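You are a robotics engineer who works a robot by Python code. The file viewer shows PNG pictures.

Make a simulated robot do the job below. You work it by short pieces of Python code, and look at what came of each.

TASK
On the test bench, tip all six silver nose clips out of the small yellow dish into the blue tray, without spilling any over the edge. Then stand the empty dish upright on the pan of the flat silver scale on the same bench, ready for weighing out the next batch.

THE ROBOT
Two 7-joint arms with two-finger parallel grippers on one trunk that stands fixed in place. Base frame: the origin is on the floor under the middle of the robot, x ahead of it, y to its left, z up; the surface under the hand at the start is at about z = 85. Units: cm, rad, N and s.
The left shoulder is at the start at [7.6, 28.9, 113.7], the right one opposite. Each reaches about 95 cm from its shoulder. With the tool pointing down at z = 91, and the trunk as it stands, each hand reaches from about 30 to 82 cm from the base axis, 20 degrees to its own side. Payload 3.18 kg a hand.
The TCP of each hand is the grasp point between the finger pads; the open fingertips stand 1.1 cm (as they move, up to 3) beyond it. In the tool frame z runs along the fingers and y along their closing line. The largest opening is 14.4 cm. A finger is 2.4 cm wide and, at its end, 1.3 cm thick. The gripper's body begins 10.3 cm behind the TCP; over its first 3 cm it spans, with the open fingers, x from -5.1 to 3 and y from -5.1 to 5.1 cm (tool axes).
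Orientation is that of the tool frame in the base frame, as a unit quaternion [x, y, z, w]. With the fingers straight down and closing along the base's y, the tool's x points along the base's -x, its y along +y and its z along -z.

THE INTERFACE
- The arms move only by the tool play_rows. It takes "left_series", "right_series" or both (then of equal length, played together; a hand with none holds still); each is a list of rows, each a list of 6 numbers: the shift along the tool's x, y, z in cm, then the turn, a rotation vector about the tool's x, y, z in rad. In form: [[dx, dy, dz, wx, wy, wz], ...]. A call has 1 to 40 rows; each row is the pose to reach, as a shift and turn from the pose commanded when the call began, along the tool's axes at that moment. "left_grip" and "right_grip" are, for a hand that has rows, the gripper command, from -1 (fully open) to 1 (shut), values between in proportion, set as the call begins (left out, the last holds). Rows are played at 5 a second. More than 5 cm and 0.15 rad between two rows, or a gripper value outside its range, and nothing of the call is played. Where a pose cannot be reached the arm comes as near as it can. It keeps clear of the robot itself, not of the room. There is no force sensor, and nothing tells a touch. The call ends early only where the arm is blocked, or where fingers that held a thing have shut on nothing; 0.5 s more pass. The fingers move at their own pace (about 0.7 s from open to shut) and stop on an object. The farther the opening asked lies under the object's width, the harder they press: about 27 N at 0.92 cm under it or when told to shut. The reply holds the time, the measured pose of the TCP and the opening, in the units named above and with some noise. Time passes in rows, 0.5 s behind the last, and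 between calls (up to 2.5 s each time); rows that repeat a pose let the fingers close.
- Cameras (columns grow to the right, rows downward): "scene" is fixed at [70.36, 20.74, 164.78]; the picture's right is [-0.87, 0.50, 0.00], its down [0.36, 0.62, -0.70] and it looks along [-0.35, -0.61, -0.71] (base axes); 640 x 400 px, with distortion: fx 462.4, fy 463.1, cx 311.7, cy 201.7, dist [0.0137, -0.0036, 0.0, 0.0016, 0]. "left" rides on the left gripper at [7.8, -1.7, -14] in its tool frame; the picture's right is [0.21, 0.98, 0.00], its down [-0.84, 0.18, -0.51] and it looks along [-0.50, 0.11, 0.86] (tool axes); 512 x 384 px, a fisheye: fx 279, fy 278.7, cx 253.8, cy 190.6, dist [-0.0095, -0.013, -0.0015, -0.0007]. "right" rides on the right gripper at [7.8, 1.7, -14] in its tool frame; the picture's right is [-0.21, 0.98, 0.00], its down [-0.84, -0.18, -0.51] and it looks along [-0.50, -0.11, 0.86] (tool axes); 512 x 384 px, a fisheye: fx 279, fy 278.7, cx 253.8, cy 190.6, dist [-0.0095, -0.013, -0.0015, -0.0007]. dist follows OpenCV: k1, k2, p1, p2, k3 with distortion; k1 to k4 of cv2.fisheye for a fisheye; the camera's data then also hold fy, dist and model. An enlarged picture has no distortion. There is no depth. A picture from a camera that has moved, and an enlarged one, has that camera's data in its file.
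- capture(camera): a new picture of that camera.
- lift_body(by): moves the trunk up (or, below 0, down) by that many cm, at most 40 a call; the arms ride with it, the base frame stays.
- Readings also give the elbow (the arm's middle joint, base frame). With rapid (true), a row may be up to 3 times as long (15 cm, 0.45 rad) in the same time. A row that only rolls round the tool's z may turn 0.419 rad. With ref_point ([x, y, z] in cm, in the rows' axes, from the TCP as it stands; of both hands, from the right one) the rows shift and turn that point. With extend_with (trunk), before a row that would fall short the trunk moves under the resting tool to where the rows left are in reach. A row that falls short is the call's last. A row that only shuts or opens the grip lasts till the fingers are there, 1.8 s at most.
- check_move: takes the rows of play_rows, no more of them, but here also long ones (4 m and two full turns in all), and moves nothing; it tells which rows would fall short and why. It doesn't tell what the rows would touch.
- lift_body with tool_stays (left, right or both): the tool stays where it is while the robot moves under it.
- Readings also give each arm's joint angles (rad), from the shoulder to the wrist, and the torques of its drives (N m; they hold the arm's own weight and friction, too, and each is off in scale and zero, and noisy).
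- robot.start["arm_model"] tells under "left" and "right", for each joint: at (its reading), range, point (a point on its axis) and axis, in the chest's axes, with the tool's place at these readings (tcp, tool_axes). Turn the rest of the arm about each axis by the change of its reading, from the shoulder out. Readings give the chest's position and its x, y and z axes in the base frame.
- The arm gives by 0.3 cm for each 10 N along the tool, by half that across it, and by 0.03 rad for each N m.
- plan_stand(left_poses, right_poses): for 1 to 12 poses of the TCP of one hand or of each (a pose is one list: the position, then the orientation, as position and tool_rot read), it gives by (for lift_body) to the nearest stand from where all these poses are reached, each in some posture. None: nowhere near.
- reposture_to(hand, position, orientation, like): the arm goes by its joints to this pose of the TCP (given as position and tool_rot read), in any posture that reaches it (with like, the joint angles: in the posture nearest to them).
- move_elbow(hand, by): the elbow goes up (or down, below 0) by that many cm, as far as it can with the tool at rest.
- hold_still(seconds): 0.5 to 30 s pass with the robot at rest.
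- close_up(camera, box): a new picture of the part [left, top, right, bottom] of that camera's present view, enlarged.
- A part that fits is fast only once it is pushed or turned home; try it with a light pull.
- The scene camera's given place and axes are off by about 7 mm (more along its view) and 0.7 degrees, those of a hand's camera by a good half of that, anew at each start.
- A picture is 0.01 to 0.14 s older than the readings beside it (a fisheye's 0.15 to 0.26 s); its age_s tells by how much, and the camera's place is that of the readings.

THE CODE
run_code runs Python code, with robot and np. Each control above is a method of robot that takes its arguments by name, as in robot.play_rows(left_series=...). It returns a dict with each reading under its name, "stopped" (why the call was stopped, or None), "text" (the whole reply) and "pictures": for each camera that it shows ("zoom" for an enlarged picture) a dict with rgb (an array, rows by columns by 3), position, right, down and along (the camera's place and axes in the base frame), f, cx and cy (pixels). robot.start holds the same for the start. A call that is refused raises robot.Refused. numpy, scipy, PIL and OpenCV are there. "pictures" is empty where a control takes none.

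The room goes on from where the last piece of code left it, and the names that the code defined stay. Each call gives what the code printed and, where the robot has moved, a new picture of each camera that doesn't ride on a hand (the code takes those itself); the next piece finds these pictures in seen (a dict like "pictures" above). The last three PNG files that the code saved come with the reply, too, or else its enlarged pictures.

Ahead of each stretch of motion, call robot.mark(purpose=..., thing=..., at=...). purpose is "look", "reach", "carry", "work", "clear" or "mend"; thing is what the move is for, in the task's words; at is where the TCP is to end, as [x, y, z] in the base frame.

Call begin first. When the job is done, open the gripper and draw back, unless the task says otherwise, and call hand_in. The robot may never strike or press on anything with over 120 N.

Request:
begin()

```text
The code runs in /workdir/runs/start0.
time_s: 0.0
left_position: [34.04, -3.47, 128.44]
left_tool_rot: [0.0, 1.0, 0.0, 0.0]
left_width: 14.36
left_joint angles: [2.587, 0.065, -1.447, 1.393, -1.552, 2.323, -2.485]
left_joint torques: [14.3, 7.46, 5.77, -5.62, -0.02, -0.01, 0.09]
left_elbow: [30.29, 28.32, 142.4]
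right_position: [40.28, -49.75, 120.51]
right_tool_rot: [0.001, 1.0, 0.0, 0.0]
right_width: 14.39
right_joint angles: [0.091, 2.066, 0.545, 1.73, -1.937, 2.489, 2.587]
right_joint torques: [8.73, 21.11, 6.36, -3.26, 0.06, 0.08, -0.03]
right_elbow: [10.62, -60.15, 132.46]
trunk travel left (down, up): [-21.9, 15.0]
chest position: [5.67, 0.1, 113.88]
chest axes: [[0.9923, 0.0002, -0.1242], [-0.0002, 1.0, 0.0], [0.1242, 0.0, 0.9923]]
at 0 s; pictures: scene
```

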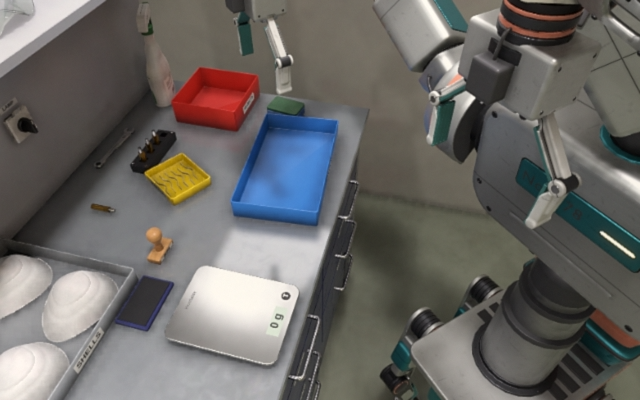

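```python
from PIL import Image
import cv2
print(robot.start.keys())
print(robot.start['arm_model'])
s=robot.start['pictures']['scene']
print({k:v for k,v in s.items() if k!='rgb'})
z=robot.close_up(camera='scene',box=[130,135,230,215])
zd=z['pictures']['zoom']
print({k:v for k,v in zd.items() if k!='rgb'}, zd['rgb'].shape)
Image.fromarray(zd['rgb']).save('z1.png')
L=robot.capture(camera='left'); R=robot.capture(camera='right')
Image.fromarray(L['pictures']['left']['rgb']).save('l.png')
Image.fromarray(R['pictures']['right']['rgb']).save('r.png')
print({k:v for k,v in R['pictures']['right'].items() if k!='rgb'})
```

```text
dict_keys(['stopped', 'text', 'time_s', 'left_position', 'left_tool_rot', 'left_width', 'left_joint angles', 'left_joint torques', 'left_elbow', 'right_position', 'right_tool_rot', 'right_width', 'right_joint angles', 'right_joint torques', 'right_elbow', 'trunk travel left (down, up)', 'chest position', 'chest axes', 'pictures', 'arm_model'])
{'left': {'at': [2.58693, 0.06493, -1.44723, 1.39312, -1.55073, 2.32356, -2.4857], 'range': [[-1.15192, 2.96706], [-0.40143, 2.56563], [-2.56563, 2.56563], [0.03491, 2.51327], [-2.86234, 2.86234], [-2.86234, 2.86234], [-3.00197, 3.00197]], 'point': [[2.0, 21.56, 0.0], [2.0, 28.86, 0.0], [7.74, 29.56, 9.26], [20.91, 28.12, 31.25], [22.82, 18.51, 36.67], [23.35, -3.5, 42.79], [24.03, -3.5, 37.33]], 'axis': [[0.0, -1.0, 0.0], [-0.8501, 0.0, 0.5267], [-0.5256, -0.0648, -0.8483], [0.8478, -0.1229, -0.5159], [-0.0232, 0.9633, -0.2676], [0.4618, 0.6864, 0.5618], [-0.1242, 0.0002, 0.9923]], 'slides': [False, False, False, False, False, False, False], 'tcp': [26.46, -3.5, 17.88], 'tool_axes': [[-0.9923, -0.0002, -0.1242], [-0.0002, 1.0, -0.0002], [0.1242, -0.0002, -0.9923]]}, 'right': {'at': [0.09006, 2.06682, 0.54489,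 1.72962, -1.93714, 2.48901, 2.58728], 'range': [[-1.15192, 2.96706], [-0.40143, 2.56563], [-2.56563, 2.56563], [0.03491, 2.51327], [-2.86234, 2.86234], [-2.86234, 2.86234], [-3.00197, 3.00197]], 'point': [[2.0, -21.56, 0.0], [2.0, -28.86, 0.0], [1.53, -38.46, 5.18], [2.98, -60.1, 18.91], [11.93, -58.58, 25.47], [30.38, -49.84, 35.73], [31.06, -49.83, 30.27]], 'axis': [[0.0, -1.0, 0.0], [-0.996, 0.0, -0.0899], [-0.0428, -0.8795, 0.474], [-0.5838, 0.407, 0.7025], [0.8073, 0.3827, 0.4492], [0.5153, 0.7357, -0.4395], [0.1238, 0.0003, -0.9923]], 'slides': [False, False, False, False, False, False, False], 'tcp': [33.48, -49.83, 10.83], 'tool_axes': [[-0.9923, 0.0016, -0.1238], [0.0015, 1.0, 0.0005], [0.1238, 0.0003, -0.9923]]}}
{'position': array([ 70.36,  20.74, 164.78]), 'right': array([-0.8664,  0.4993,  0.    ]), 'down': array([ 0.3558,  0.6174, -0.7016]), 'along': array([-0.3503, -0.6079, -0.7126]), 'f': 462.4, 'cx': 311.7, 'cy': 201.7, 'fy': 463.1, 'dist': array([ 0.0137, -0.0036,  0.    ,  0.0016,  0.    ]), 'model': 'radial', 'age_s': 0.085}
{'position': array([ 70.36,  20.74, 164.78]), 'right': array([-0.8664,  0.4993,  0.    ]), 'down': array([ 0.3558,  0.6174, -0.7016]), 'along': array([-0.3503, -0.6079, -0.7126]), 'f': 2295.6, 'cx': 973.7, 'cy': 330.5, 'age_s': 0.085} (397, 640, 3)
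{'position': array([ 32.42, -48.08, 134.54]), 'right': array([0.2103, 0.9776, 0.0018]), 'down': array([ 0.8424, -0.1822,  0.5071]), 'along': array([ 0.4961, -0.1052, -0.8618]), 'f': 279.0, 'cx': 253.8, 'cy': 190.6, 'fy': 278.7, 'dist': array([-0.0095, -0.013 , -0.0015, -0.0007]), 'model': 'fisheye', 'age_s': 0.187}
at 0 s; pictures: z1.png, l.png, r.png
```

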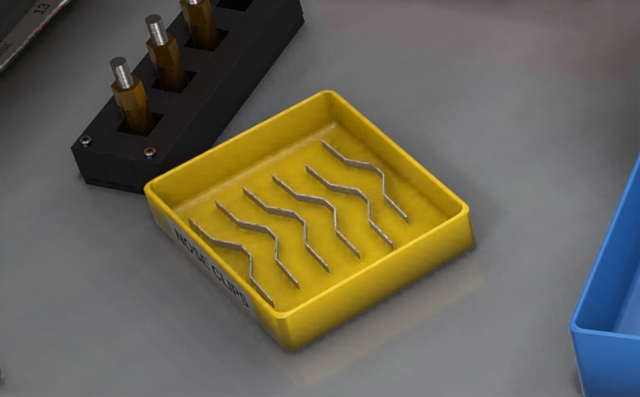

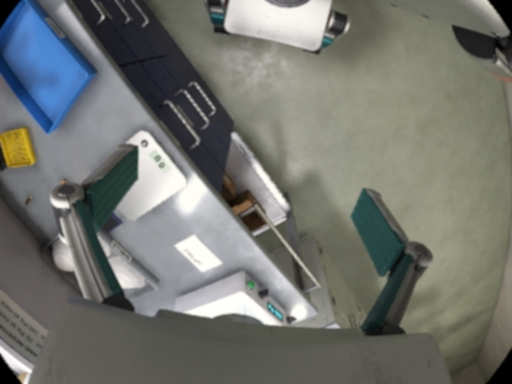

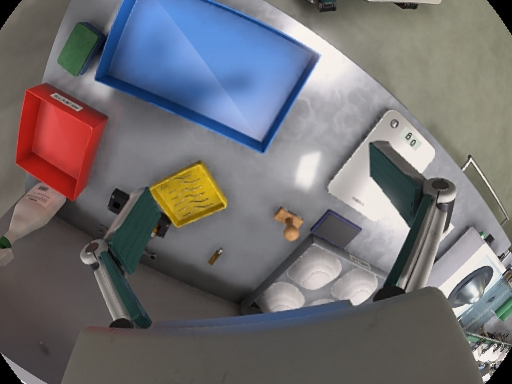

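```python
from scipy.spatial.transform import Rotation as Rot
def ray(c,u,v):
    fx=c['f']; fy=c.get('fy',fx)
    K=np.array([[fx,0,c['cx']],[0,fy,c['cy']],[0,0,1.]])
    p=np.array([[[u,v]]],float)
    m=c.get('model')
    if m=='fisheye': x,y=cv2.fisheye.undistortPoints(p,K,np.array(c['dist'],float))[0,0]
    elif m=='radial': x,y=cv2.undistortPoints(p,K,np.array(c['dist'],float))[0,0]
    else: x=(u-c['cx'])/fx; y=(v-c['cy'])/fy
    d=x*np.array(c['right'])+y*np.array(c['down'])+np.array(c['along'])
    return np.array(c['position'],float), d/np.linalg.norm(d)
def onz(c,u,v,z):
    o,d=ray(c,u,v); return o+d*(z-o[2])/d[2]
def tri(*obs):
    A=np.zeros((3,3));b=np.zeros(3);rs=[]
    for c,u,v in obs:
        o,d=ray(c,u,v);M=np.eye(3)-np.outer(d,d);A+=M;b+=M@o;rs.append((o,M))
    p=np.linalg.solve(A,b)
    return p,[round(float(np.linalg.norm(M@(p-o))),2) for o,M in rs]
def proj(c,P):
    P=np.atleast_2d(np.array(P,float))-np.array(c['position'])
    X=np.stack([P@c['right'],P@c['down'],P@c['along']],1)
    fx=c['f']; fy=c.get('fy',fx)
    K=np.array([[fx,0,c['cx']],[0,fy,c['cy']],[0,0,1.]])
    m=c.get('model')
    if m=='fisheye': return cv2.fisheye.projectPoints(X[None],np.zeros(3),np.zeros(3),K,np.array(c['dist'],float))[0][0]
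    if m=='radial': return cv2.projectPoints(X,np.zeros(3),np.zeros(3),K,np.array(c['dist'],float))[0][:,0]
    return np.stack([fx*X[:,0]/X[:,2]+c['cx'],fy*X[:,1]/X[:,2]+c['cy']],1)
def zoom(cam,box,name):
    zd=robot.close_up(camera=cam,box=box)['pictures']['zoom']
    Image.fromarray(zd['rgb']).save(name); return zd
np.set_printoptions(precision=2,suppress=True)
S0=s; R0=R['pictures']['right']; L0=L['pictures']['left']; zS_dish=zd
zR_dish=zoom('right',[135,145,245,240],'a.png')
zS_tray=zoom('scene',[210,95,370,235],'b.png')
zR_tray=zoom('right',[80,0,340,170],'c.png')
for q in (zR_dish,zS_tray,zR_tray): print({k:v for k,v in q.items() if k!='rgb'}, q['rgb'].shape)
```

```text
{'position': array([ 32.42, -48.08, 134.54]), 'right': array([0.21, 0.98, 0.  ]), 'down': array([ 0.84, -0.18,  0.51]), 'along': array([ 0.5 , -0.11, -0.86]), 'f': 1195.0, 'cx': 549.8, 'cy': 246.7, 'age_s': 0.187} (512, 512, 3)
{'position': array([ 70.36,  20.74, 164.78]), 'right': array([-0.87,  0.5 ,  0.  ]), 'down': array([ 0.36,  0.62, -0.7 ]), 'along': array([-0.35, -0.61, -0.71]), 'f': 1312.9, 'cx': 381.7, 'cy': 302.2, 'age_s': 0.085} (397, 640, 3)
{'position': array([ 32.42, -48.08, 134.54]), 'right': array([0.21, 0.98, 0.  ]), 'down': array([ 0.84, -0.18,  0.51]), 'along': array([ 0.5 , -0.11, -0.86]), 'f': 387.7, 'cx': 360.6, 'cy': 468.3, 'age_s': 0.187} (512, 512, 3)
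at 0 s; pictures: a.png, b.png, c.png
```

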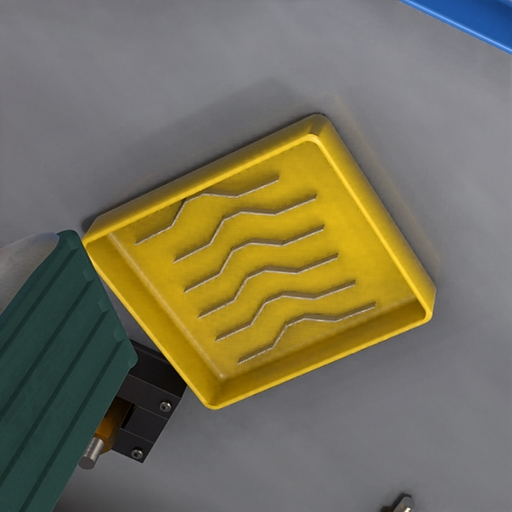

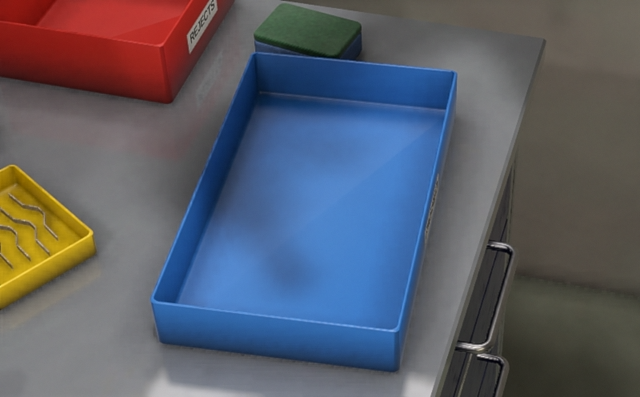

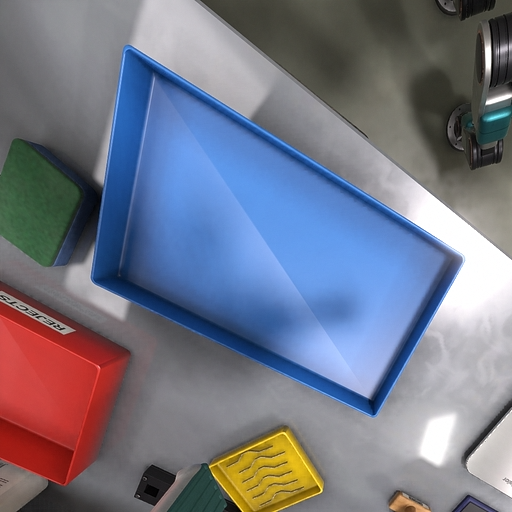

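```python
D=[]
for a,b in [((328,92),(83,241)),((468,208),(313,133)),((281,317),(431,317)),((146,188),(211,408))]:
    p,e=tri((zS_dish,*a),(zR_dish,*b)); D.append(p); print(p,e)
D=np.array(D); print([np.linalg.norm(D[i]-D[(i+1)%4]) for i in range(4)], D.mean(0))
print([np.degrees(np.arctan2(*(D[(i+1)%4]-D[i])[[1,0]])) for i in range(4)])
print('bottom',tri((zS_dish,475,246),(zR_dish,322,114)),tri((zS_dish,291,351),(zR_dish,436,290)))
T=[]
for a,b in [((253,53),(93,279)),((457,70),(128,46)),((399,331),(464,258)),((152,301),(375,416))]:
    p,e=tri((zS_tray,*a),(zR_tray,*b)); T.append(p); print(p,e)
T=np.array(T); print([np.linalg.norm(T[i]-T[(i+1)%4]) for i in range(4)], T.mean(0))
print([np.degrees(np.arctan2(*(T[(i+1)%4]-T[i])[[1,0]])) for i in range(4)])
zS_sc=zoom('scene',[150,255,315,375],'a.png')
zR_sc=zoom('right',[315,95,465,245],'b.png')
zL_sc=zoom('left',[90,120,200,230],'c.png')
```

```text
[ 53.55 -73.11  90.55] [0.33, 0.33]
[ 50.65 -61.8   90.44] [0.12, 0.12]
[ 60.67 -59.6   89.95] [0.14, 0.14]
[ 63.53 -71.14  90.06] [0.29, 0.29]
[np.float64(11.673602142676033), np.float64(10.275982491018228), np.float64(11.887234426991686), np.float64(10.176121973091977)] [ 57.1  -66.41  90.25]
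[np.float64(104.40572785106403), np.float64(12.386463268107036), np.float64(-76.1215856116059), np.float64(-168.83552940297602)]
bottom (array([ 50.78, -61.82,  88.05]), [0.01, 0.01]) (array([ 60.68, -59.56,  87.73]), [0.16, 0.16])
[ 30.22 -72.73  94.85] [0.06, 0.06]
[ 16.02 -61.71  94.46] [0.94, 0.94]
[ 35.49 -38.28  92.  ] [0.57, 0.57]
[ 50.12 -50.08  92.33] [0.02, 0.02]
[np.float64(17.979895896779155), np.float64(30.563170326629606), np.float64(18.798271661816813), np.float64(30.25071355076329)] [ 32.96 -55.7   93.41]
[np.float64(142.19148536032264), np.float64(50.27177561387954), np.float64(-38.898414643878475), np.float64(-131.3018851876155)]
at 0 s; pictures: a.png, b.png, c.png
```

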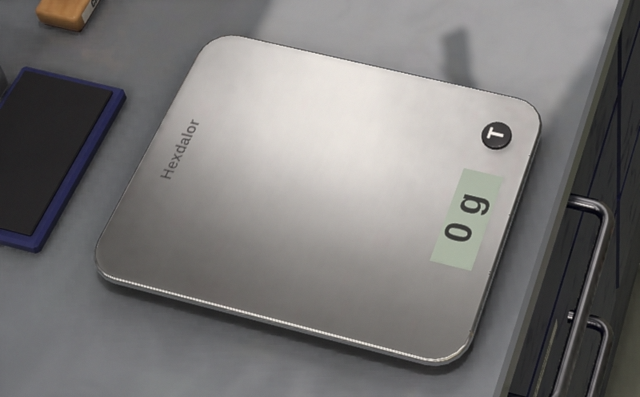

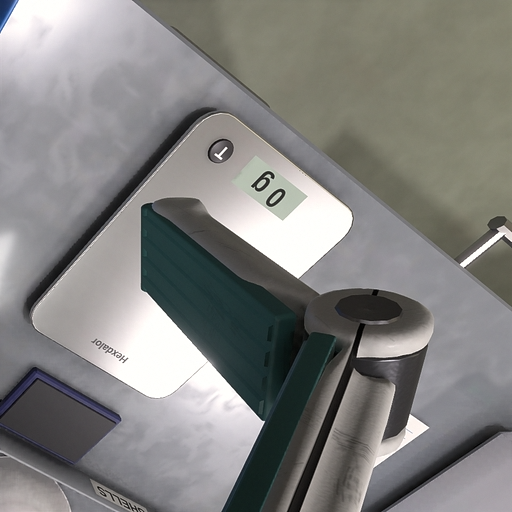

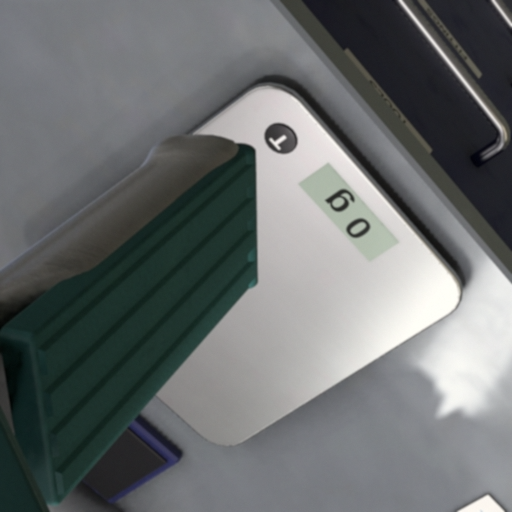

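```python
zL_tray=zoom('left',[0,0,110,140],'a.png')
zL_dish=zoom('left',[0,115,60,180],'b.png')
zS_mid=zoom('scene',[70,110,230,280],'c.png')
```

```text
at 0 s; pictures: a.png, b.png, c.png
```

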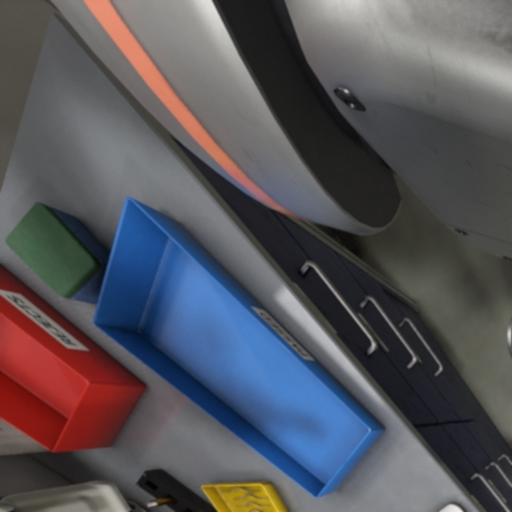

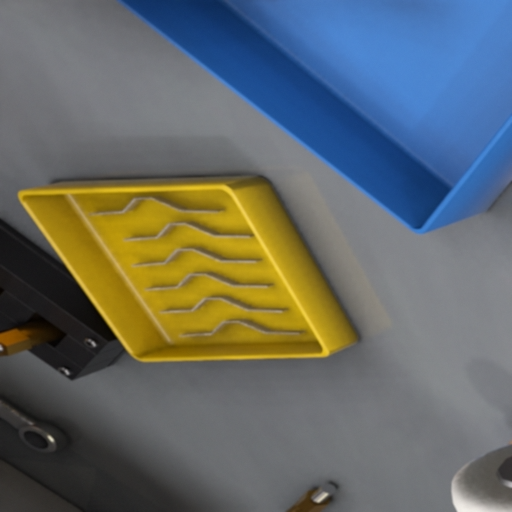

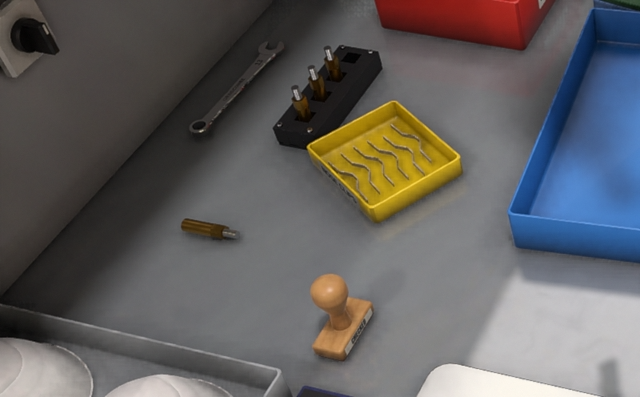

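```python
from scipy.optimize import least_squares
def adj(c,x):
    # x: shift (cam axes, cm), rot (cam axes, rad)
    B=np.stack([c['right'],c['down'],c['along']],1)
    U,_,Vt=np.linalg.svd(B); B=U@Vt
    B2=B@Rot.from_rotvec(x[3:]).as_matrix()
    d={k:v for k,v in c.items()}
    d['position']=np.array(c['position'])+B@x[:3]; d['right'],d['down'],d['along']=B2.T
    return d
OBS={
'D0':[('S',zS_dish,328,92),('R',zR_dish,83,241),('L',zL_dish,21,193)],
'D1':[('S',zS_dish,468,208),('R',zR_dish,313,134),('L',zL_dish,226,186)],
'D2':[('S',zS_dish,281,317),('R',zR_dish,431,317),('L',zL_dish,328,354)],
'D3':[('S',zS_dish,146,188),('R',zR_dish,211,408),('L',zL_dish,138,359)],
'Db1':[('S',zS_dish,475,246),('R',zR_dish,322,114),('L',zL_dish,263,177)],
'Db2':[('S',zS_dish,291,351),('R',zR_dish,436,290),('L',zL_dish,357,340)],
'T0':[('S',zS_tray,253,53),('R',zR_tray,93,279),('L',zL_tray,95,322)],
'T1':[('S',zS_tray,457,70),('R',zR_tray,128,46),('L',zL_tray,129,197)],
'T2':[('S',zS_tray,399,331),('R',zR_tray,464,258),('L',zL_tray,373,429)],
'T3':[('S',zS_tray,152,301),('R',zR_tray,375,416),('L',zL_dish,420,232)],
'Tbtn':[('S',zS_sc,496,135),('R',zR_sc,220,151),('L',zL_sc,281,138)],
'P0':[('S',zS_sc,464,169),('R',zR_sc,232,181),('L',zL_sc,299,184)],
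'P1':[('S',zS_sc,505,176),('R',zR_sc,255,155),('L',zL_sc,328,163)],
'P2':[('S',zS_sc,472,270),('R',zR_sc,308,196),('L',zL_sc,399,241)],
'P3':[('S',zS_sc,430,262),('R',zR_sc,283,220),('L',zL_sc,371,261)],
'K0':[('S',zS_dish,150,152),('R',zR_dish,166,406),('L',zL_dish,91,343)],
'K1':[('S',zS_dish,86,140),('R',zR_dish,137,454),('L',zL_dish,65,371)],
}
GROUP={'D0':'D','D1':'D','D2':'D','D3':'D','Db1':'B','Db2':'B','T0':'T','T1':'T','T2':'T','T3':'T','P0':'P','P1':'P','P2':'P','P3':'P','K0':'K','K1':'K'}
def bundle(OBS,GROUP,verbose=True):
    names=list(OBS); P0=np.array([tri(*[(c,u,v) for _,c,u,v in OBS[n]])[0] for n in names])
    idx={'S':0,'R':1,'L':2}
    sig=np.array([[.5,.5,.9,.008,.008,.008],[.3,.3,.4,.005,.005,.005],[.3,.3,.4,.005,.005,.005]])
    def res(x,show=False):
        C=x[:18].reshape(3,6);P=x[18:].reshape(-1,3);r=list((C/sig).ravel())
        for n,p in zip(names,P):
            es=[]
            for k,c,u,v in OBS[n]:
                e=proj(adj(c,C[idx[k]]),p)[0]-[u,v]; r+=list(e/1.2); es.append(e.round(1))
            if show: print(n,p,*es)
        for g in set(GROUP.values()):
            zs=np.array([p[2] for n,p in zip(names,P) if GROUP.get(n)==g]); r+=list((zs-zs.mean())/0.03)
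        return np.array(r)
    so=least_squares(res,np.r_[np.zeros(18),P0.ravel()],loss='soft_l1',f_scale=2,x_scale='jac')
    res(so.x,verbose)
    cov=np.linalg.inv(so.jac.T@so.jac)
    C=so.x[:18].reshape(3,6)
    print(C[:,:3],np.degrees(C[:,3:]),'sd',np.sqrt(np.diag(cov))[18:21])
    return dict(zip('SRL',C)),dict(zip(names,so.x[18:].reshape(-1,3)))
CAL,PT=bundle(OBS,GROUP)
for nm in 'DT':
    Q=np.array([PT[nm+str(i)] for i in range(4)])
    print([round(np.linalg.norm(Q[i]-Q[(i+1)%4]),2) for i in range(4)], Q.mean(0),[round(np.degrees(np.arctan2(*(Q[(i+1)%4]-Q[i])[[1,0]])),1) for i in range(4)])
```

```text
D0 [ 54.67 -74.91  87.56] [ 1.6 -0.3] [0.  1.6] [-0.1  0.2]
D1 [ 51.71 -62.96  87.57] [0.  0.5] [-0.6 -0.1] [0.3 0.1]
D2 [ 61.97 -60.43  87.57] [-1.   0.4] [ 0.2 -0.9] [-0.3 -0.6]
D3 [ 64.91 -72.52  87.56] [-0.5 -0.5] [ 0.8 -0.2] [-0.3 -0.5]
Db1 [ 51.77 -62.95  85.29] [-0.  -3.2] [-0.2 -0.4] [1.4 1.1]
Db2 [ 61.97 -60.43  85.3 ] [ 0.2 -0.2] [-0.9  0.4] [ 1.4 -0.2]
T0 [ 29.81 -76.19  89.92] [ 1.  -0.1] [-0.1  0.3] [-0.6  1.1]
T1 [ 14.87 -63.81  89.93] [-1.4  1.7] [-0.  -0.6] [-0.1 -0.5]
T2 [ 36.1  -38.07  89.92] [-1.   0.1] [ 1.5 -1.1] [-2.2  0.1]
T3 [ 51.13 -50.54  89.93] [-0.1  0.5] [-0.6 -0. ] [ 0.1 -0.2]
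Tbtn [ 51.07 -24.53  87.03] [0.6 0.4] [-0.1  0.3] [-0.5  0.2]
P0 [ 53.67 -23.49  87.  ] [ 0.5 -0.1] [-0.4  0.5] [0.2 0.1]
P1 [ 51.95 -21.91  87.01] [-0.8  0.5] [0.3 0.2] [-0.  -1.2]
P2 [ 56.13 -17.69  87.01] [0.2 0. ] [-0.6 -0. ] [0.3 0.2]
P3 [ 57.85 -19.27  87.  ] [ 0.8 -0.5] [0.3 0.6] [-0.2  0.7]
K0 [ 64.02 -74.46  87.99] [-0.1  0.3] [ 0.1 -0. ] [-0.2 -0.2]
K1 [ 66.56 -77.    87.99] [-0.2  0.5] [ 0.5 -0.4] [-0.9  0. ]
[[ 0.33  0.48  0.91]
 [-0.09  0.22 -0.15]
 [ 0.03 -0.03 -0.02]] [[-0.76 -0.71  0.38]
 [ 0.17 -0.23  0.18]
 [ 0.12  0.04 -0.01]] sd [0.4  0.54 0.55]
[np.float64(12.31), np.float64(10.57), np.float64(12.44), np.float64(10.51)] [ 58.31 -67.71  87.57] [np.float64(103.9), np.float64(13.9), np.float64(-76.3), np.float64(-166.9)]
[np.float64(19.41), np.float64(33.36), np.float64(19.53), np.float64(33.35)] [ 32.98 -57.15  89.92] [np.float64(140.3), np.float64(50.5), np.float64(-39.7), np.float64(-129.7)]
at 0 s; pictures: none, as the robot has not moved
```

```python
cS=lambda c: adj(c,CAL['S']); cR=lambda c: adj(c,CAL['R']); cL=lambda c: adj(c,CAL['L'])
SC=np.array([onz(cS(zS_sc),u,v,87.0) for u,v in [(212,31),(548,102),(460,367),(86,273)]])
print('scale',SC,SC.mean(0),[np.linalg.norm(SC[i]-SC[(i+1)%4]) for i in range(4)],[round(np.degrees(np.arctan2(*(SC[(i+1)%4]-SC[i])[[1,0]])),1) for i in range(4)])
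print('stamp top',tri((cS(zS_mid),329,291),(cR(R0),292,234)))
print('bit top',tri((cS(zS_dish),118,62),(cR(zR_dish),87,463)))
print('holder',[onz(cS(zS_mid),u,v,88) for u,v in [(274,127),(312,136),(379,52),(341,45)]])
zh=zoom('scene',[400,0,620,240],'a.png')
im=zh['rgb'].copy()
pL=np.array(robot.start['left_position']);RL=Rot.from_quat(robot.start['left_tool_rot'])
for P in [(0,0,0),(0,7.2,1.1),(0,-7.2,1.1),(7.8,-1.7,-14),(3,5.1,-10.3),(3,-5.1,-10.3),(-5.1,5.1,-10.3),(0,0,-19.6),(0,0,-25.1)]:
    u,v=proj(cS(zh),pL+RL.apply(P))[0]; cv2.circle(im,(int(u),int(v)),3,(255,0,0),-1); cv2.putText(im,str(P),(int(u)+4,int(v)),0,0.35,(255,255,0))
Image.fromarray(im).resize((1280,794)).save('a.png')
zh2=zoom('scene',[200,0,330,110],'b.png')
```

```text
scale [[ 62.78 -40.    87.  ]
 [ 47.38 -25.04  87.  ]
 [ 59.14 -13.15  87.  ]
 [ 74.39 -28.09  87.  ]] [ 60.92 -26.57  87.  ] [np.float64(21.46987487134289), np.float64(16.726152356220194), np.float64(21.35385614773811), np.float64(16.629154046447848)] [np.float64(135.8), np.float64(45.3), np.float64(-44.4), np.float64(-134.3)]
stamp top (array([ 68.75, -48.3 ,  91.48]), [0.01, 0.01])
bit top (array([ 63.82, -77.17,  91.78]), [0.01, 0.01])
holder [array([ 67.18, -76.88,  88.  ]), array([ 64.09, -73.4 ,  88.  ]), array([ 53.44, -83.68,  88.  ]), array([ 56.8 , -87.19,  88.  ])]
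at 0 s; pictures: a.png, b.png
```

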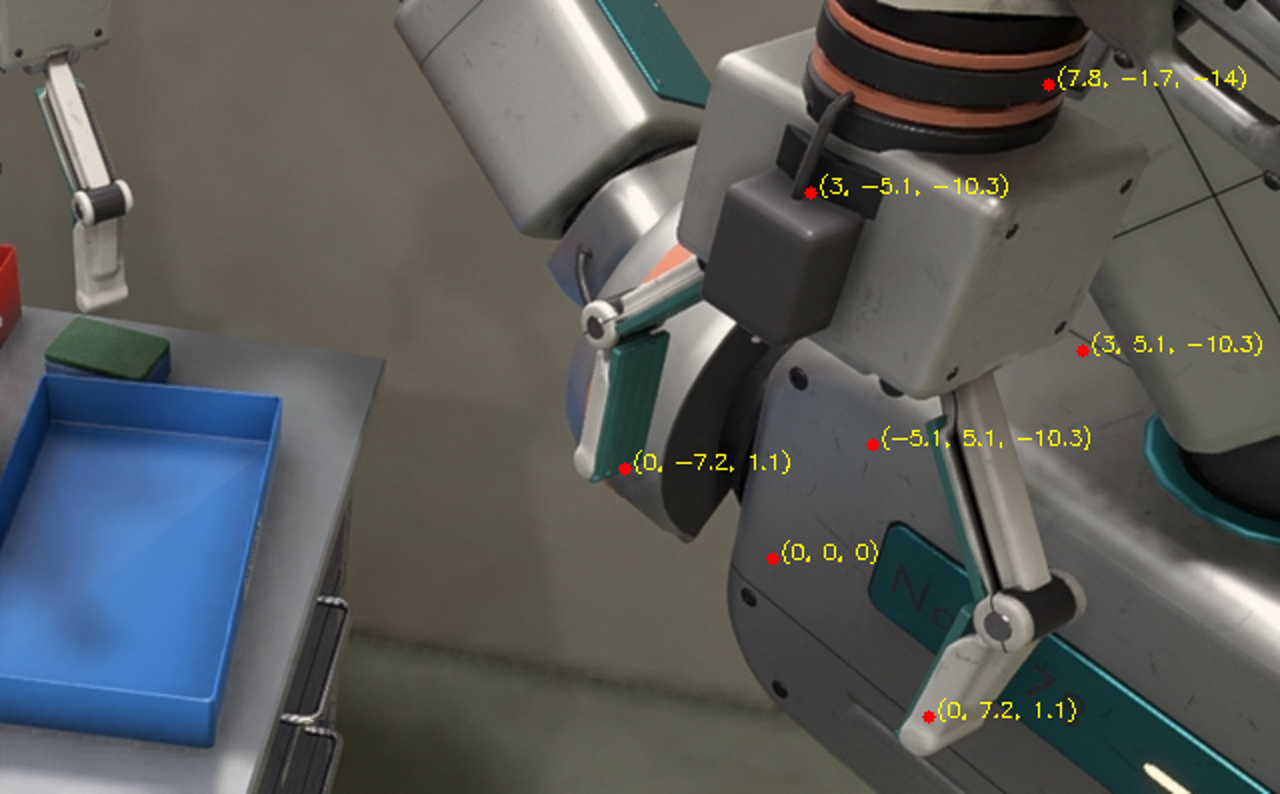

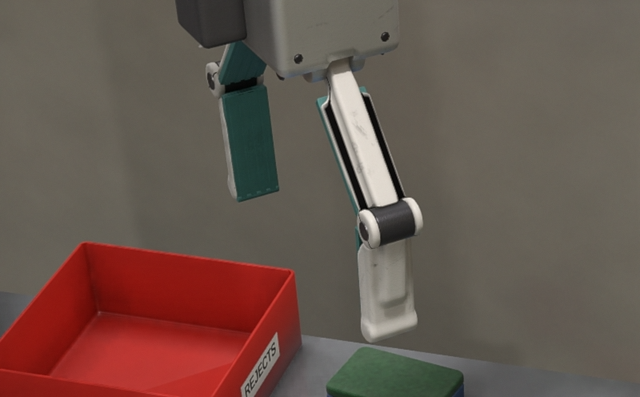

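```python
AM=robot.start['arm_model']['right']
q_at=np.array(AM['at']);PTS=np.array(AM['point']);AX=np.array(AM['axis']);AX/=np.linalg.norm(AX,axis=1)[:,None];RNG=np.array(AM['range'])
CP=np.array(robot.start['chest position']);CA=np.array(robot.start['chest axes']).T
TA=np.array(AM['tool_axes']).T
def fk(q,cp=None,ca=None):
    cp=CP if cp is None else cp; ca=CA if ca is None else ca
    Rm=np.eye(3);t=np.zeros(3);js=[];axs=[]
    for i in range(7):
        js.append(Rm@PTS[i]+t);axs.append(Rm@AX[i])
        Ri=Rot.from_rotvec(AX[i]*(q[i]-q_at[i])).as_matrix()
        t=Rm@(PTS[i]-Ri@PTS[i])+t;Rm=Rm@Ri
    return cp+ca@(Rm@np.array(AM['tcp'])+t), ca@Rm@TA, cp+np.array(js)@ca.T, np.array(axs)@ca.T
p,Rm,js,_=fk(q_at);print(p,Rm,js)
zRf1=zoom('right',[120,175,180,235],'a.png')
zRf2=zoom('right',[345,130,405,190],'b.png')
pR=np.array(robot.start['right_position']);RR=Rot.from_quat(robot.start['right_tool_rot'])
for zz,sg in ((zRf1,-1),(zRf2,1)):
    print(proj(cR(zz),[pR+RR.apply((x,sg*7.2,1.1)) for x in (-1.2,1.2)]),proj(zz,[pR+RR.apply((x,sg*7.2,1.1)) for x in (-1.2,1.2)]))
print(proj(cS(zh2),[pR+RR.apply((x,y,1.1)) for y in (-7.2,7.2,8.5) for x in (-1.2,1.2)]))
```

```text
[ 40.25 -49.72 120.47] [[-1.  0. -0.]
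 [ 0.  1.  0.]
 [ 0.  0. -1.]] [[  7.66 -21.46 113.63]
 [  7.66 -28.76 113.63]
 [  7.84 -38.36 118.83]
 [ 10.99 -60.   132.27]
 [ 20.68 -58.48 137.67]
 [ 40.26 -49.73 145.56]
 [ 40.26 -49.72 140.06]]
[[339.05 292.66]
 [237.08  80.97]] [[314.87 308.84]
 [211.04  96.29]]
[[176.47 354.09]
 [176.96 109.43]] [[165.49 373.79]
 [166.85 128.66]]
[[240.01 198.9 ]
 [281.38 187.22]
 [362.16 329.31]
 [406.8  315.07]
 [374.52 342.5 ]
 [419.48 327.99]]
at 0 s; pictures: a.png, b.png
```

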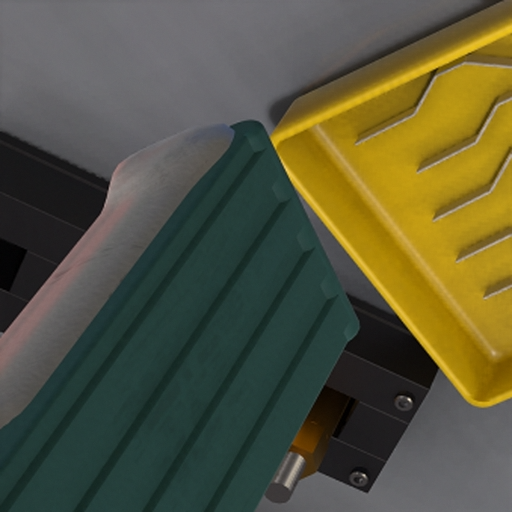

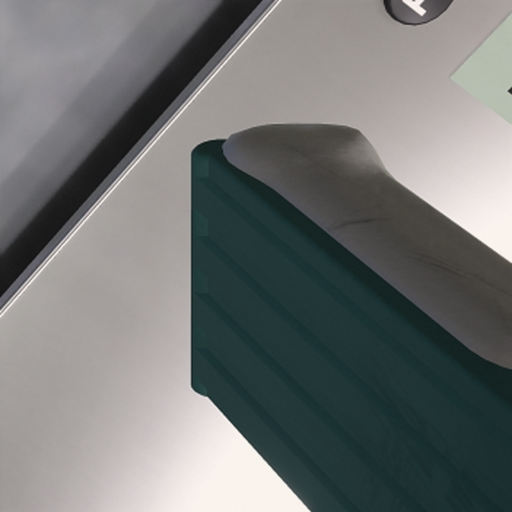

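```python
KNOWN=[('R',zRf1,361,332,pR+RR.apply((-1.2,-7.2,1.1)),8),('R',zRf1,258,118,pR+RR.apply((1.2,-7.2,1.1)),8),
('R',zRf2,191,390,pR+RR.apply((-1.2,7.2,1.1)),8),('R',zRf2,191,146,pR+RR.apply((1.2,7.2,1.1)),8),
('S',zh2,258.5,199,pR+RR.apply((0,-7.2,1.1)),3),('S',zh,595/2,482/2,pL+RL.apply((-1.2,-7.2,1.1)),3),('S',zh,634/2,466/2,pL+RL.apply((1.2,-7.2,1.1)),3)]
def bundle(OBS,GROUP,KNOWN,extra=(),verbose=True):
    # extra: keys of further right-camera stations (own small pose error on top of R's mount error)
    names=list(OBS); P0=np.array([tri(*[(c,u,v) for _,c,u,v in OBS[n]])[0] for n in names])
    keys=['S','R','L']+list(extra); idx={k:i for i,k in enumerate(keys)}; n=6*len(keys)
    sig=np.array([[.5,.5,.9,.008,.008,.008],[.3,.3,.4,.005,.005,.005],[.3,.3,.4,.005,.005,.005]]+[[.05,.05,.05,.0015,.0015,.0015]]*len(extra))
    def res(x,show=False):
        C=x[:n].reshape(-1,6);P=x[n:].reshape(-1,3);r=list((C/sig).ravel())
        cc=lambda k: C[idx[k]]+(C[1] if idx[k]>2 else 0)
        for nm,p in zip(names,P):
            es=[]
            for k,c,u,v in OBS[nm]:
                e=proj(adj(c,cc(k)),p)[0]-[u,v]; r+=list(e/1.2); es.append(e.round(1))
            if show: print(nm,p,*es)
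        for k,c,u,v,p,sd in KNOWN:
            e=proj(adj(c,cc(k)),p)[0]-[u,v]; r+=list(e/sd)
            if show: print('known',k,e)
        for g in sorted(set(GROUP.values())):
            zs=np.array([p[2] for nm,p in zip(names,P) if GROUP.get(nm)==g]); r+=list((zs-zs.mean())/0.03)
        return np.array(r)
    so=least_squares(res,np.r_[np.zeros(n),P0.ravel()],loss='soft_l1',f_scale=2,x_scale='jac')
    res(so.x,verbose)
    cov=np.linalg.inv(so.jac.T@so.jac)
    C=so.x[:n].reshape(-1,6)
    print(C[:,:3],np.degrees(C[:,3:]),'sd',np.sqrt(np.diag(cov))[n:n+3])
    return dict(zip(keys,C)),dict(zip(names,so.x[n:].reshape(-1,3)))
CAL,PT=bundle(OBS,GROUP,KNOWN)

def dishR(az,tilt=0):
    # dish frame: x = pour direction, z = up; tilt about its y tips +x down
    return Rot.from_euler('z',az,degrees=True)*Rot.from_euler('y',tilt,degrees=True)
def graspR(alpha,top=True):
    a=np.radians(alpha); z=np.array([np.sin(a),0,-np.cos(a)]); x=np.array([np.cos(a),0,np.sin(a)])*(1 if top else -1)
    return Rot.from_matrix(np.stack([x,np.cross(z,x),z],1))
def ik(p,R,q0,w=0.02,cp=None,ca=None):
    def f(q):
        pp,Rm,js,_=fk(q,cp,ca)
        return np.r_[pp-p,30*(Rot.from_matrix(Rm)*R.inv()).as_rotvec(),w*(q-q0)]
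    so=least_squares(f,np.clip(q0,RNG[:,0]+.03,RNG[:,1]-.03),bounds=(RNG[:,0]+.02,RNG[:,1]-.02))
    return so.x,np.linalg.norm(so.fun[:6])
from scipy.spatial.transform import Slerp
def seg(a,b,n):
    sl=Slerp([0,1],Rot.concatenate([a[1],b[1]]))
    return [(a[0]+(b[0]-a[0])*t,sl(t)) for t in np.arange(1,n+1)/n]
def rows_from(cur,poses):
    return [list(map(float,np.r_[cur[1].inv().apply(p-cur[0]),(cur[1].inv()*R).as_rotvec()])) for p,R in poses]
cur=(pR,RR)
for alpha in (45,55):
  G=graspR(alpha)
  g=(np.array([58.3,-67.7,88]),dishR(-76.3)*G)
  q=q_at.copy()
  for p,R_ in seg(cur,g,8): q,e=ik(p,R_,q,0.3)
  print('alpha',alpha,'grasp',q,e,fk(q)[2][3]); qg=q
  for az in (-76,-130,-160,-40,10,50):
    q=qg.copy();em=0
    for t in np.linspace(0,1,5)[1:]:
        q,e=ik(g[0]+(np.array([34,-56,97])-g[0])*t,dishR(-76.3+(az+76.3)*t,20*t)*G,q,0.3); em=max(em,e)
    out=[]
    for th in range(30,151,15):
        q,e=ik(np.array([34,-56,97]),dishR(az,th)*G,q,0.3); out.append(round(e,1))
        if th==135: q135=q
    print(az,round(em,2),np.array(out),q135,fk(q135)[2][3])
```

```text
D0 [ 54.39 -75.18  87.26] [ 1.6 -0.3] [0.1 1.6] [-0.   0.1]
D1 [ 51.43 -63.18  87.28] [0.1 0.7] [-0.8 -0. ] [ 0.4 -0. ]
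D2 [ 61.75 -60.64  87.28] [-0.7  0.6] [ 0.1 -0.7] [-0.4 -0.5]
D3 [ 64.69 -72.79  87.27] [-0.3 -0.6] [ 0.9 -0.1] [-0.4 -0.3]
Db1 [ 51.48 -63.16  84.99] [-0. -3.] [-0.2 -0.4] [1.5 1. ]
Db2 [ 61.74 -60.65  85.  ] [ 0.3 -0.2] [-0.9  0.6] [ 1.3 -0.1]
T0 [ 29.41 -76.39  89.71] [ 0.9 -0.1] [-0.   0.3] [-0.5  1. ]
T1 [ 14.42 -63.95  89.71] [-2.   1.9] [-0.2 -0.7] [ 0.1 -0.5]
T2 [ 35.75 -38.15  89.7 ] [-1.2  0.2] [ 1.5 -1.3] [-2.3  0. ]
T3 [ 50.85 -50.66  89.71] [0.1 0.6] [-0.4  0.1] [-0.1 -0.1]
Tbtn [ 50.82 -24.56  86.74] [0.4 0.4] [0.  0.2] [-0.4  0. ]
P0 [ 53.44 -23.52  86.71] [ 0.4 -0. ] [-0.4  0.5] [0.2 0. ]
P1 [ 51.7  -21.94  86.71] [-1.   0.6] [0.3 0.1] [ 0.  -1.4]
P2 [ 55.91 -17.69  86.71] [ 0.1 -0.1] [-0.5 -0. ] [0.4 0.2]
P3 [ 57.64 -19.29  86.7 ] [ 0.8 -0.6] [0.3 0.7] [-0.2  0.7]
K0 [ 63.81 -74.76  87.68] [-0.1  0.4] [ 0. -0.] [-0.2 -0.2]
K1 [ 66.35 -77.31  87.67] [-0.2  0.4] [ 0.6 -0.4] [-1.   0.1]
known R [-0.58 -6.66]
known R [ 2.24 -0.66]
known R [-1.4  -0.77]
known R [-0.31  2.73]
known S [-1.35 -2.95]
known S [-0.75  1.05]
known S [ 4.5  -1.31]
[[ 0.35  0.21  0.52]
 [-0.23 -0.11 -0.26]
 [ 0.16 -0.25 -0.16]] [[-0.88 -0.56  0.35]
 [ 0.15 -0.31  0.22]
 [ 0.19  0.03  0.04]] sd [0.18 0.24 0.27]
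alpha 45 grasp [-0.79  2.21  0.35  1.66 -2.43  1.42  1.72] 0.0007485805940285505 [ 27.29 -57.38 125.04]
-76 0.01 [0.  0.  0.  0.  0.  0.  0.  2.2 5.3] [-0.65  1.73  0.07  1.21 -1.28  2.84 -0.43] [ 14.11 -64.65 115.75]
-130 0.0 [0. 0. 0. 0. 0. 0. 0. 0. 0.] [ 1.95  2.19 -2.1   1.72 -0.56  1.53  0.82] [-10.39 -59.88 107.28]
-160 0.01 [0. 0. 0. 0. 0. 0. 0. 0. 0.] [ 1.95  2.55 -2.1   2.13 -0.35  0.81  1.04] [-19.63 -51.42 104.9 ]
-40 0.23 [ 0.   0.   0.   0.   0.   0.   1.7  6.9 12. ] [-0.99  2.55 -0.45  1.31 -1.3   2.84 -1.47] [ 35.28 -50.32 123.97]
10 0.02 [0.  0.  0.  0.  0.  0.  0.  3.3 8.3] [-0.97  2.55  0.03  1.47 -2.1   2.84 -1.42] [ 35.95 -49.1  124.6 ]
50 1.1 [ 4.8 10.6 16.2 20.5 22.1 24.5 27.3 30.6 34.4] [-1.13  2.55 -0.25  0.76 -2.84 -2.64  2.98] [ 36.83 -49.83 119.93]
alpha 55 grasp [-0.84  2.31  0.29  1.71 -2.59  1.5   1.9 ] 0.0007595816932012405 [ 29.95 -55.18 125.46]
-76 1.27 [0.  0.  0.  0.  0.  0.  0.  0.  3.3] [-0.55  1.8  -0.04  1.17 -1.3   2.79 -0.43] [ 15.1  -64.26 117.98]
-130 0.0 [0. 0. 0. 0. 0. 0. 0. 0. 0.] [ 1.81  2.19 -1.94  1.78 -0.64  1.45  0.94] [-10.84 -60.08 110.33]
-160 0.0 [0. 0. 0. 0. 0. 0. 0. 0. 0.] [ 1.9   2.55 -1.97  2.18 -0.63  0.76  1.4 ] [-19.97 -51.57 106.51]
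-40 3.48 [0.2 0.  0.  0.  0.  0.  0.  3.4 8.6] [-0.96  2.54 -0.47  1.23 -1.28  2.84 -1.45] [ 34.8  -50.48 124.87]
10 1.91 [ 4.5  8.5 11.3 12.  12.2 13.8 16.4 19.3 22.3] [-1.02  2.55 -0.43  1.11 -2.84 -2.26  2.98] [ 35.63 -50.28 123.09]
50 0.28 [ 1.1  6.8 12.5 17.8 21.  22.8 25.5 28.3 31.8] [-1.13  2.55 -0.19  0.75 -2.84 -2.61  2.98] [ 36.94 -49.68 119.93]
at 0 s; pictures: none, as the robot has not moved
```

```python
zW=zoom('scene',[300,60,520,260],'a.png')
zW2=zoom('scene',[0,0,260,180],'b.png')
zW3=zoom('right',[0,0,180,260],'c.png')
print('floor line',[onz(cS(S0),u,v,0) for u,v in [(370,191),(420,199),(480,209)]])
print('bench',[onz(cS(S0),u,v,85) for u,v in [(369,109),(300,97),(300,350),(150,90),(12,236)]])
```

```text
floor line [array([ -35.28, -107.88,    0.  ]), array([-53.21, -90.9 ,   0.  ]), array([-73.62, -71.18,   0.  ])]
bench [array([  0.11, -69.31,  85.  ]), array([ 14.44, -85.05,  85.  ]), array([ 53.4 , -14.23,  85.  ]), array([  52.57, -112.17,   85.  ]), array([ 95.98, -70.07,  85.  ])]
at 0 s; pictures: a.png, b.png, c.png
```

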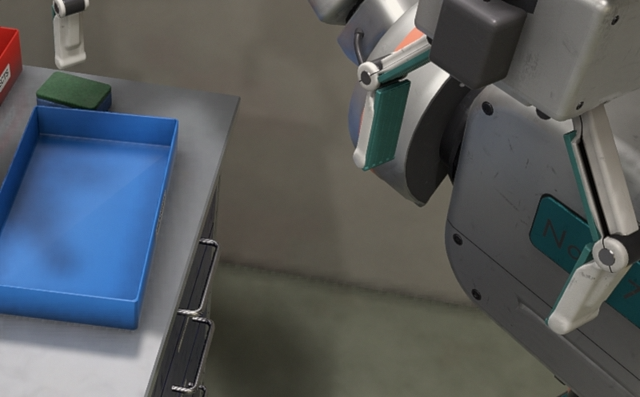

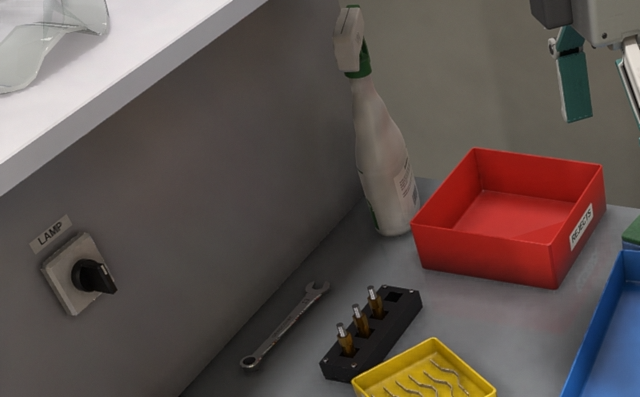

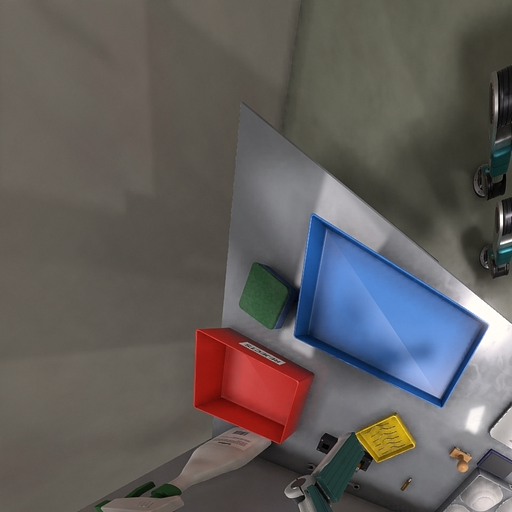

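```python
Dq=np.array([PT['D%d'%i] for i in range(4)]);Tq=np.array([PT['T%d'%i] for i in range(4)])
Dc=np.r_[Dq.mean(0)[:2],85.0];Tc=Tq.mean(0);print(Dc,Tc)
SC=np.array([onz(cS(zS_sc),u,v,86.7) for u,v in [(212,31),(548,102),(460,367),(86,273)]]);Sc=SC.mean(0)+1.7*np.array([.716,-.698,0]);print(Sc)
print('red',tri((cS(zW2),601,165),(cR(zW3),195,328)),tri((cS(zW2),551,245),(cR(zW3),299,376)),tri((cS(zW2),411,223),(cR(zW3),279,443)),tri((cS(zW2),474,149),(cR(zW3),194,404)))
print('shelf',[onz(cS(S0),u,v,z) for z in (120,130) for u,v in [(0,66),(95,0)]])
def tcp_of(pd,Rd): return (pd+Rd.apply(g_off),Rd*G)
LIP=np.array([6.3,0,2.3])
def lip_pose(pl,az,th):
    Rd=dishR(az,th); return tcp_of(np.array(pl)-Rd.apply(LIP),Rd)
for alpha in (50,):
  G=graspR(alpha);g_off=np.array([-2,0,2.75])
  g=tcp_of(Dc,dishR(-76.2))
  for az in (-90,-105,-118,-130):
    pl=np.r_[Tc[:2],92.5]
    path=[(g[0]+[-1,4,10],g[1]),g,(g[0]+[0,0,9],g[1]),lip_pose(pl+[0,0,3],az,0),lip_pose(pl,az,45),lip_pose(pl,az,90),lip_pose(pl,az,120),lip_pose(pl,az,135),lip_pose(pl,az,150),lip_pose(pl+[0,0,4],az,80),tcp_of(Sc+[0,0,8],dishR(-44.3)),tcp_of(Sc,dishR(-44.3))]
    try:
        r=robot.check_move(right_series=rows_from(cur,path)); print(alpha,az,r['text'])
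    except robot.Refused as e: print(az,e)
```

```text
[ 58.06 -67.95  85.  ] [ 32.6  -57.29  89.71]
[ 61.95 -27.81  86.7 ]
red (array([ 24.22, -93.04,  91.36]), [0.03, 0.03]) (array([ 36.97, -79.17,  91.29]), [0.43, 0.43]) (array([ 50.55, -92.4 ,  91.76]), [0.07, 0.07]) (array([  37.26, -106.09,   91.04]), [0.07, 0.07])
shelf [array([ 81.99, -75.61, 120.  ]), array([ 60.47, -96.33, 120.  ]), array([ 79.27, -53.85, 130.  ]), array([ 62.61, -69.88, 130.  ])]
50 -90 right hand would fall short: row 4, 5, 8, 9, 10, 11, 12 (row 4: joint 4 at its end (1 is at the shoulder); short by 3.9 cm and 0.035 rad; another posture of the arm reaches the last pose; with extend_with the robot looks for a place from which the rows are in reach)
50 -105 right hand would fall short: row 9 (row 9: joint 6 at its end (1 is at the shoulder); short by 0.9 cm and 0.105 rad; another posture of the arm reaches the last pose; with extend_with the robot looks for a place from which the rows are in reach)
50 -118 every row is in reach
50 -130 every row is in reach
at 0 s; pictures: scene
```

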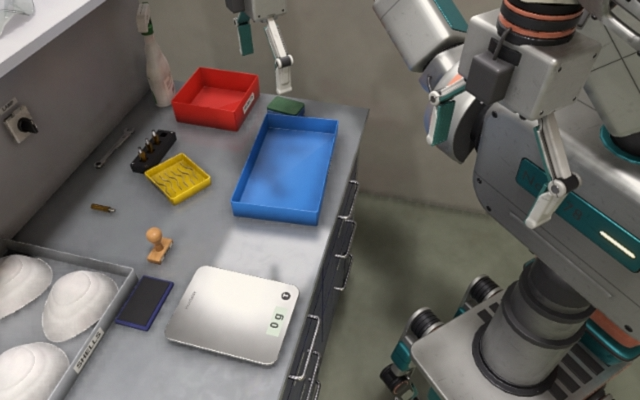

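```python
def timed(dense,start,vmax=3.5,wmax=0.13,ramp=3,v0=False,v1=False):
    P=[start]+list(dense)
    ds=np.array([max(np.linalg.norm(b[0]-a[0])/vmax,(a[1].inv()*b[1]).magnitude()/wmax,1e-6) for a,b in zip(P,P[1:])])
    S=np.r_[0,np.cumsum(ds)]
    n=1
    while True:
        k=np.arange(n)+0.5
        v=np.minimum(1,np.minimum(1 if v0 else k/ramp,1 if v1 else (n-k)/ramp))*np.ones(n)
        if v.sum()>=S[-1]: break
        n+=1
    s=np.minimum(np.cumsum(v)/v.sum()*S[-1],S[-1])
    X=np.array([p for p,_ in P]); sl=Slerp(S,Rot.concatenate([r for _,r in P]))
    return [(np.array([np.interp(t,S,X[:,i]) for i in range(3)]),sl(t)) for t in s]
def play(poses,grip=None,**kw):
    global cur,last
    a=dict(right_series=rows_from(cur,poses),**kw)
    if grip is not None: a['right_grip']=grip
    last=robot.play_rows(**a)
    m=(np.array(last['right_position']),Rot.from_quat(last['right_tool_rot']))
    print('rows',len(poses),'stopped',last['stopped'],'err',m[0]-poses[-1][0],np.degrees((m[1]*poses[-1][1].inv()).as_rotvec()))
    print({k:last[k] for k in ('time_s','right_position','right_width','right_joint angles','right_joint torques','right_elbow','chest position')})
    cur=poses[-1] if last['stopped'] is None else m
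    if last['stopped']: print(last['text'])
    return last
def bez(P,t):
    P=[np.array(p,float) for p in P]
    while len(P)>1: P=[a+(b-a)*t for a,b in zip(P,P[1:])]
    return P[0]
G=graspR(50);g_off=np.array([-2,0,2.75])
g=tcp_of(Dc,dishR(-76.2))
back=dishR(-76.2).apply([-1,0,0])
pre=(g[0]+3.5*back+[0,0,7],g[1])
sl=Slerp([0,1],Rot.concatenate([cur[1],pre[1]]))
dense=[(bez([cur[0],pre[0]+4*back+[0,0,8],pre[0]],t),sl(t)) for t in np.linspace(0,1,41)[1:]]
poses=timed(dense,cur)
chk=robot.check_move(right_series=rows_from(cur,poses))['text'];print(chk)
if 'every row' in chk:
    robot.mark(purpose='reach',thing='small yellow dish',at=[float(v) for v in g[0]])
    play(poses,grip=-0.82)
    r1=robot.capture(camera='right');R1=r1['pictures']['right'];Image.fromarray(R1['rgb']).resize((1024,768)).save('a.png')
    uv=proj(cR(R1),Dq);print(uv)
    zR1=zoom('right',[int(uv[:,0].min()-15),int(uv[:,1].min()-15),int(uv[:,0].max()+15),int(uv[:,1].max()+30)],'b.png')
```

```text
every row is in reach
rows 19 stopped None err [-0.13 -0.05  0.02] [-0.04  0.09 -0.14]
{'time_s': 4.4, 'right_position': [56.62, -62.66, 94.77], 'right_width': 13.06, 'right_joint angles': [-0.614, 2.316, 0.288, 1.852, -2.457, 1.6, 1.766], 'right_joint torques': [16.56, 13.97, 5.39, -2.55, -0.78, 0.31, 0.01], 'right_elbow': [26.92, -55.18, 130.6], 'chest position': [5.67, 0.1, 113.87]}
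[[305.6   99.15]
 [336.74 217.27]
 [213.74 238.91]
 [204.56 119.02]]
at 4 s; pictures: scene, a.png, b.png
```

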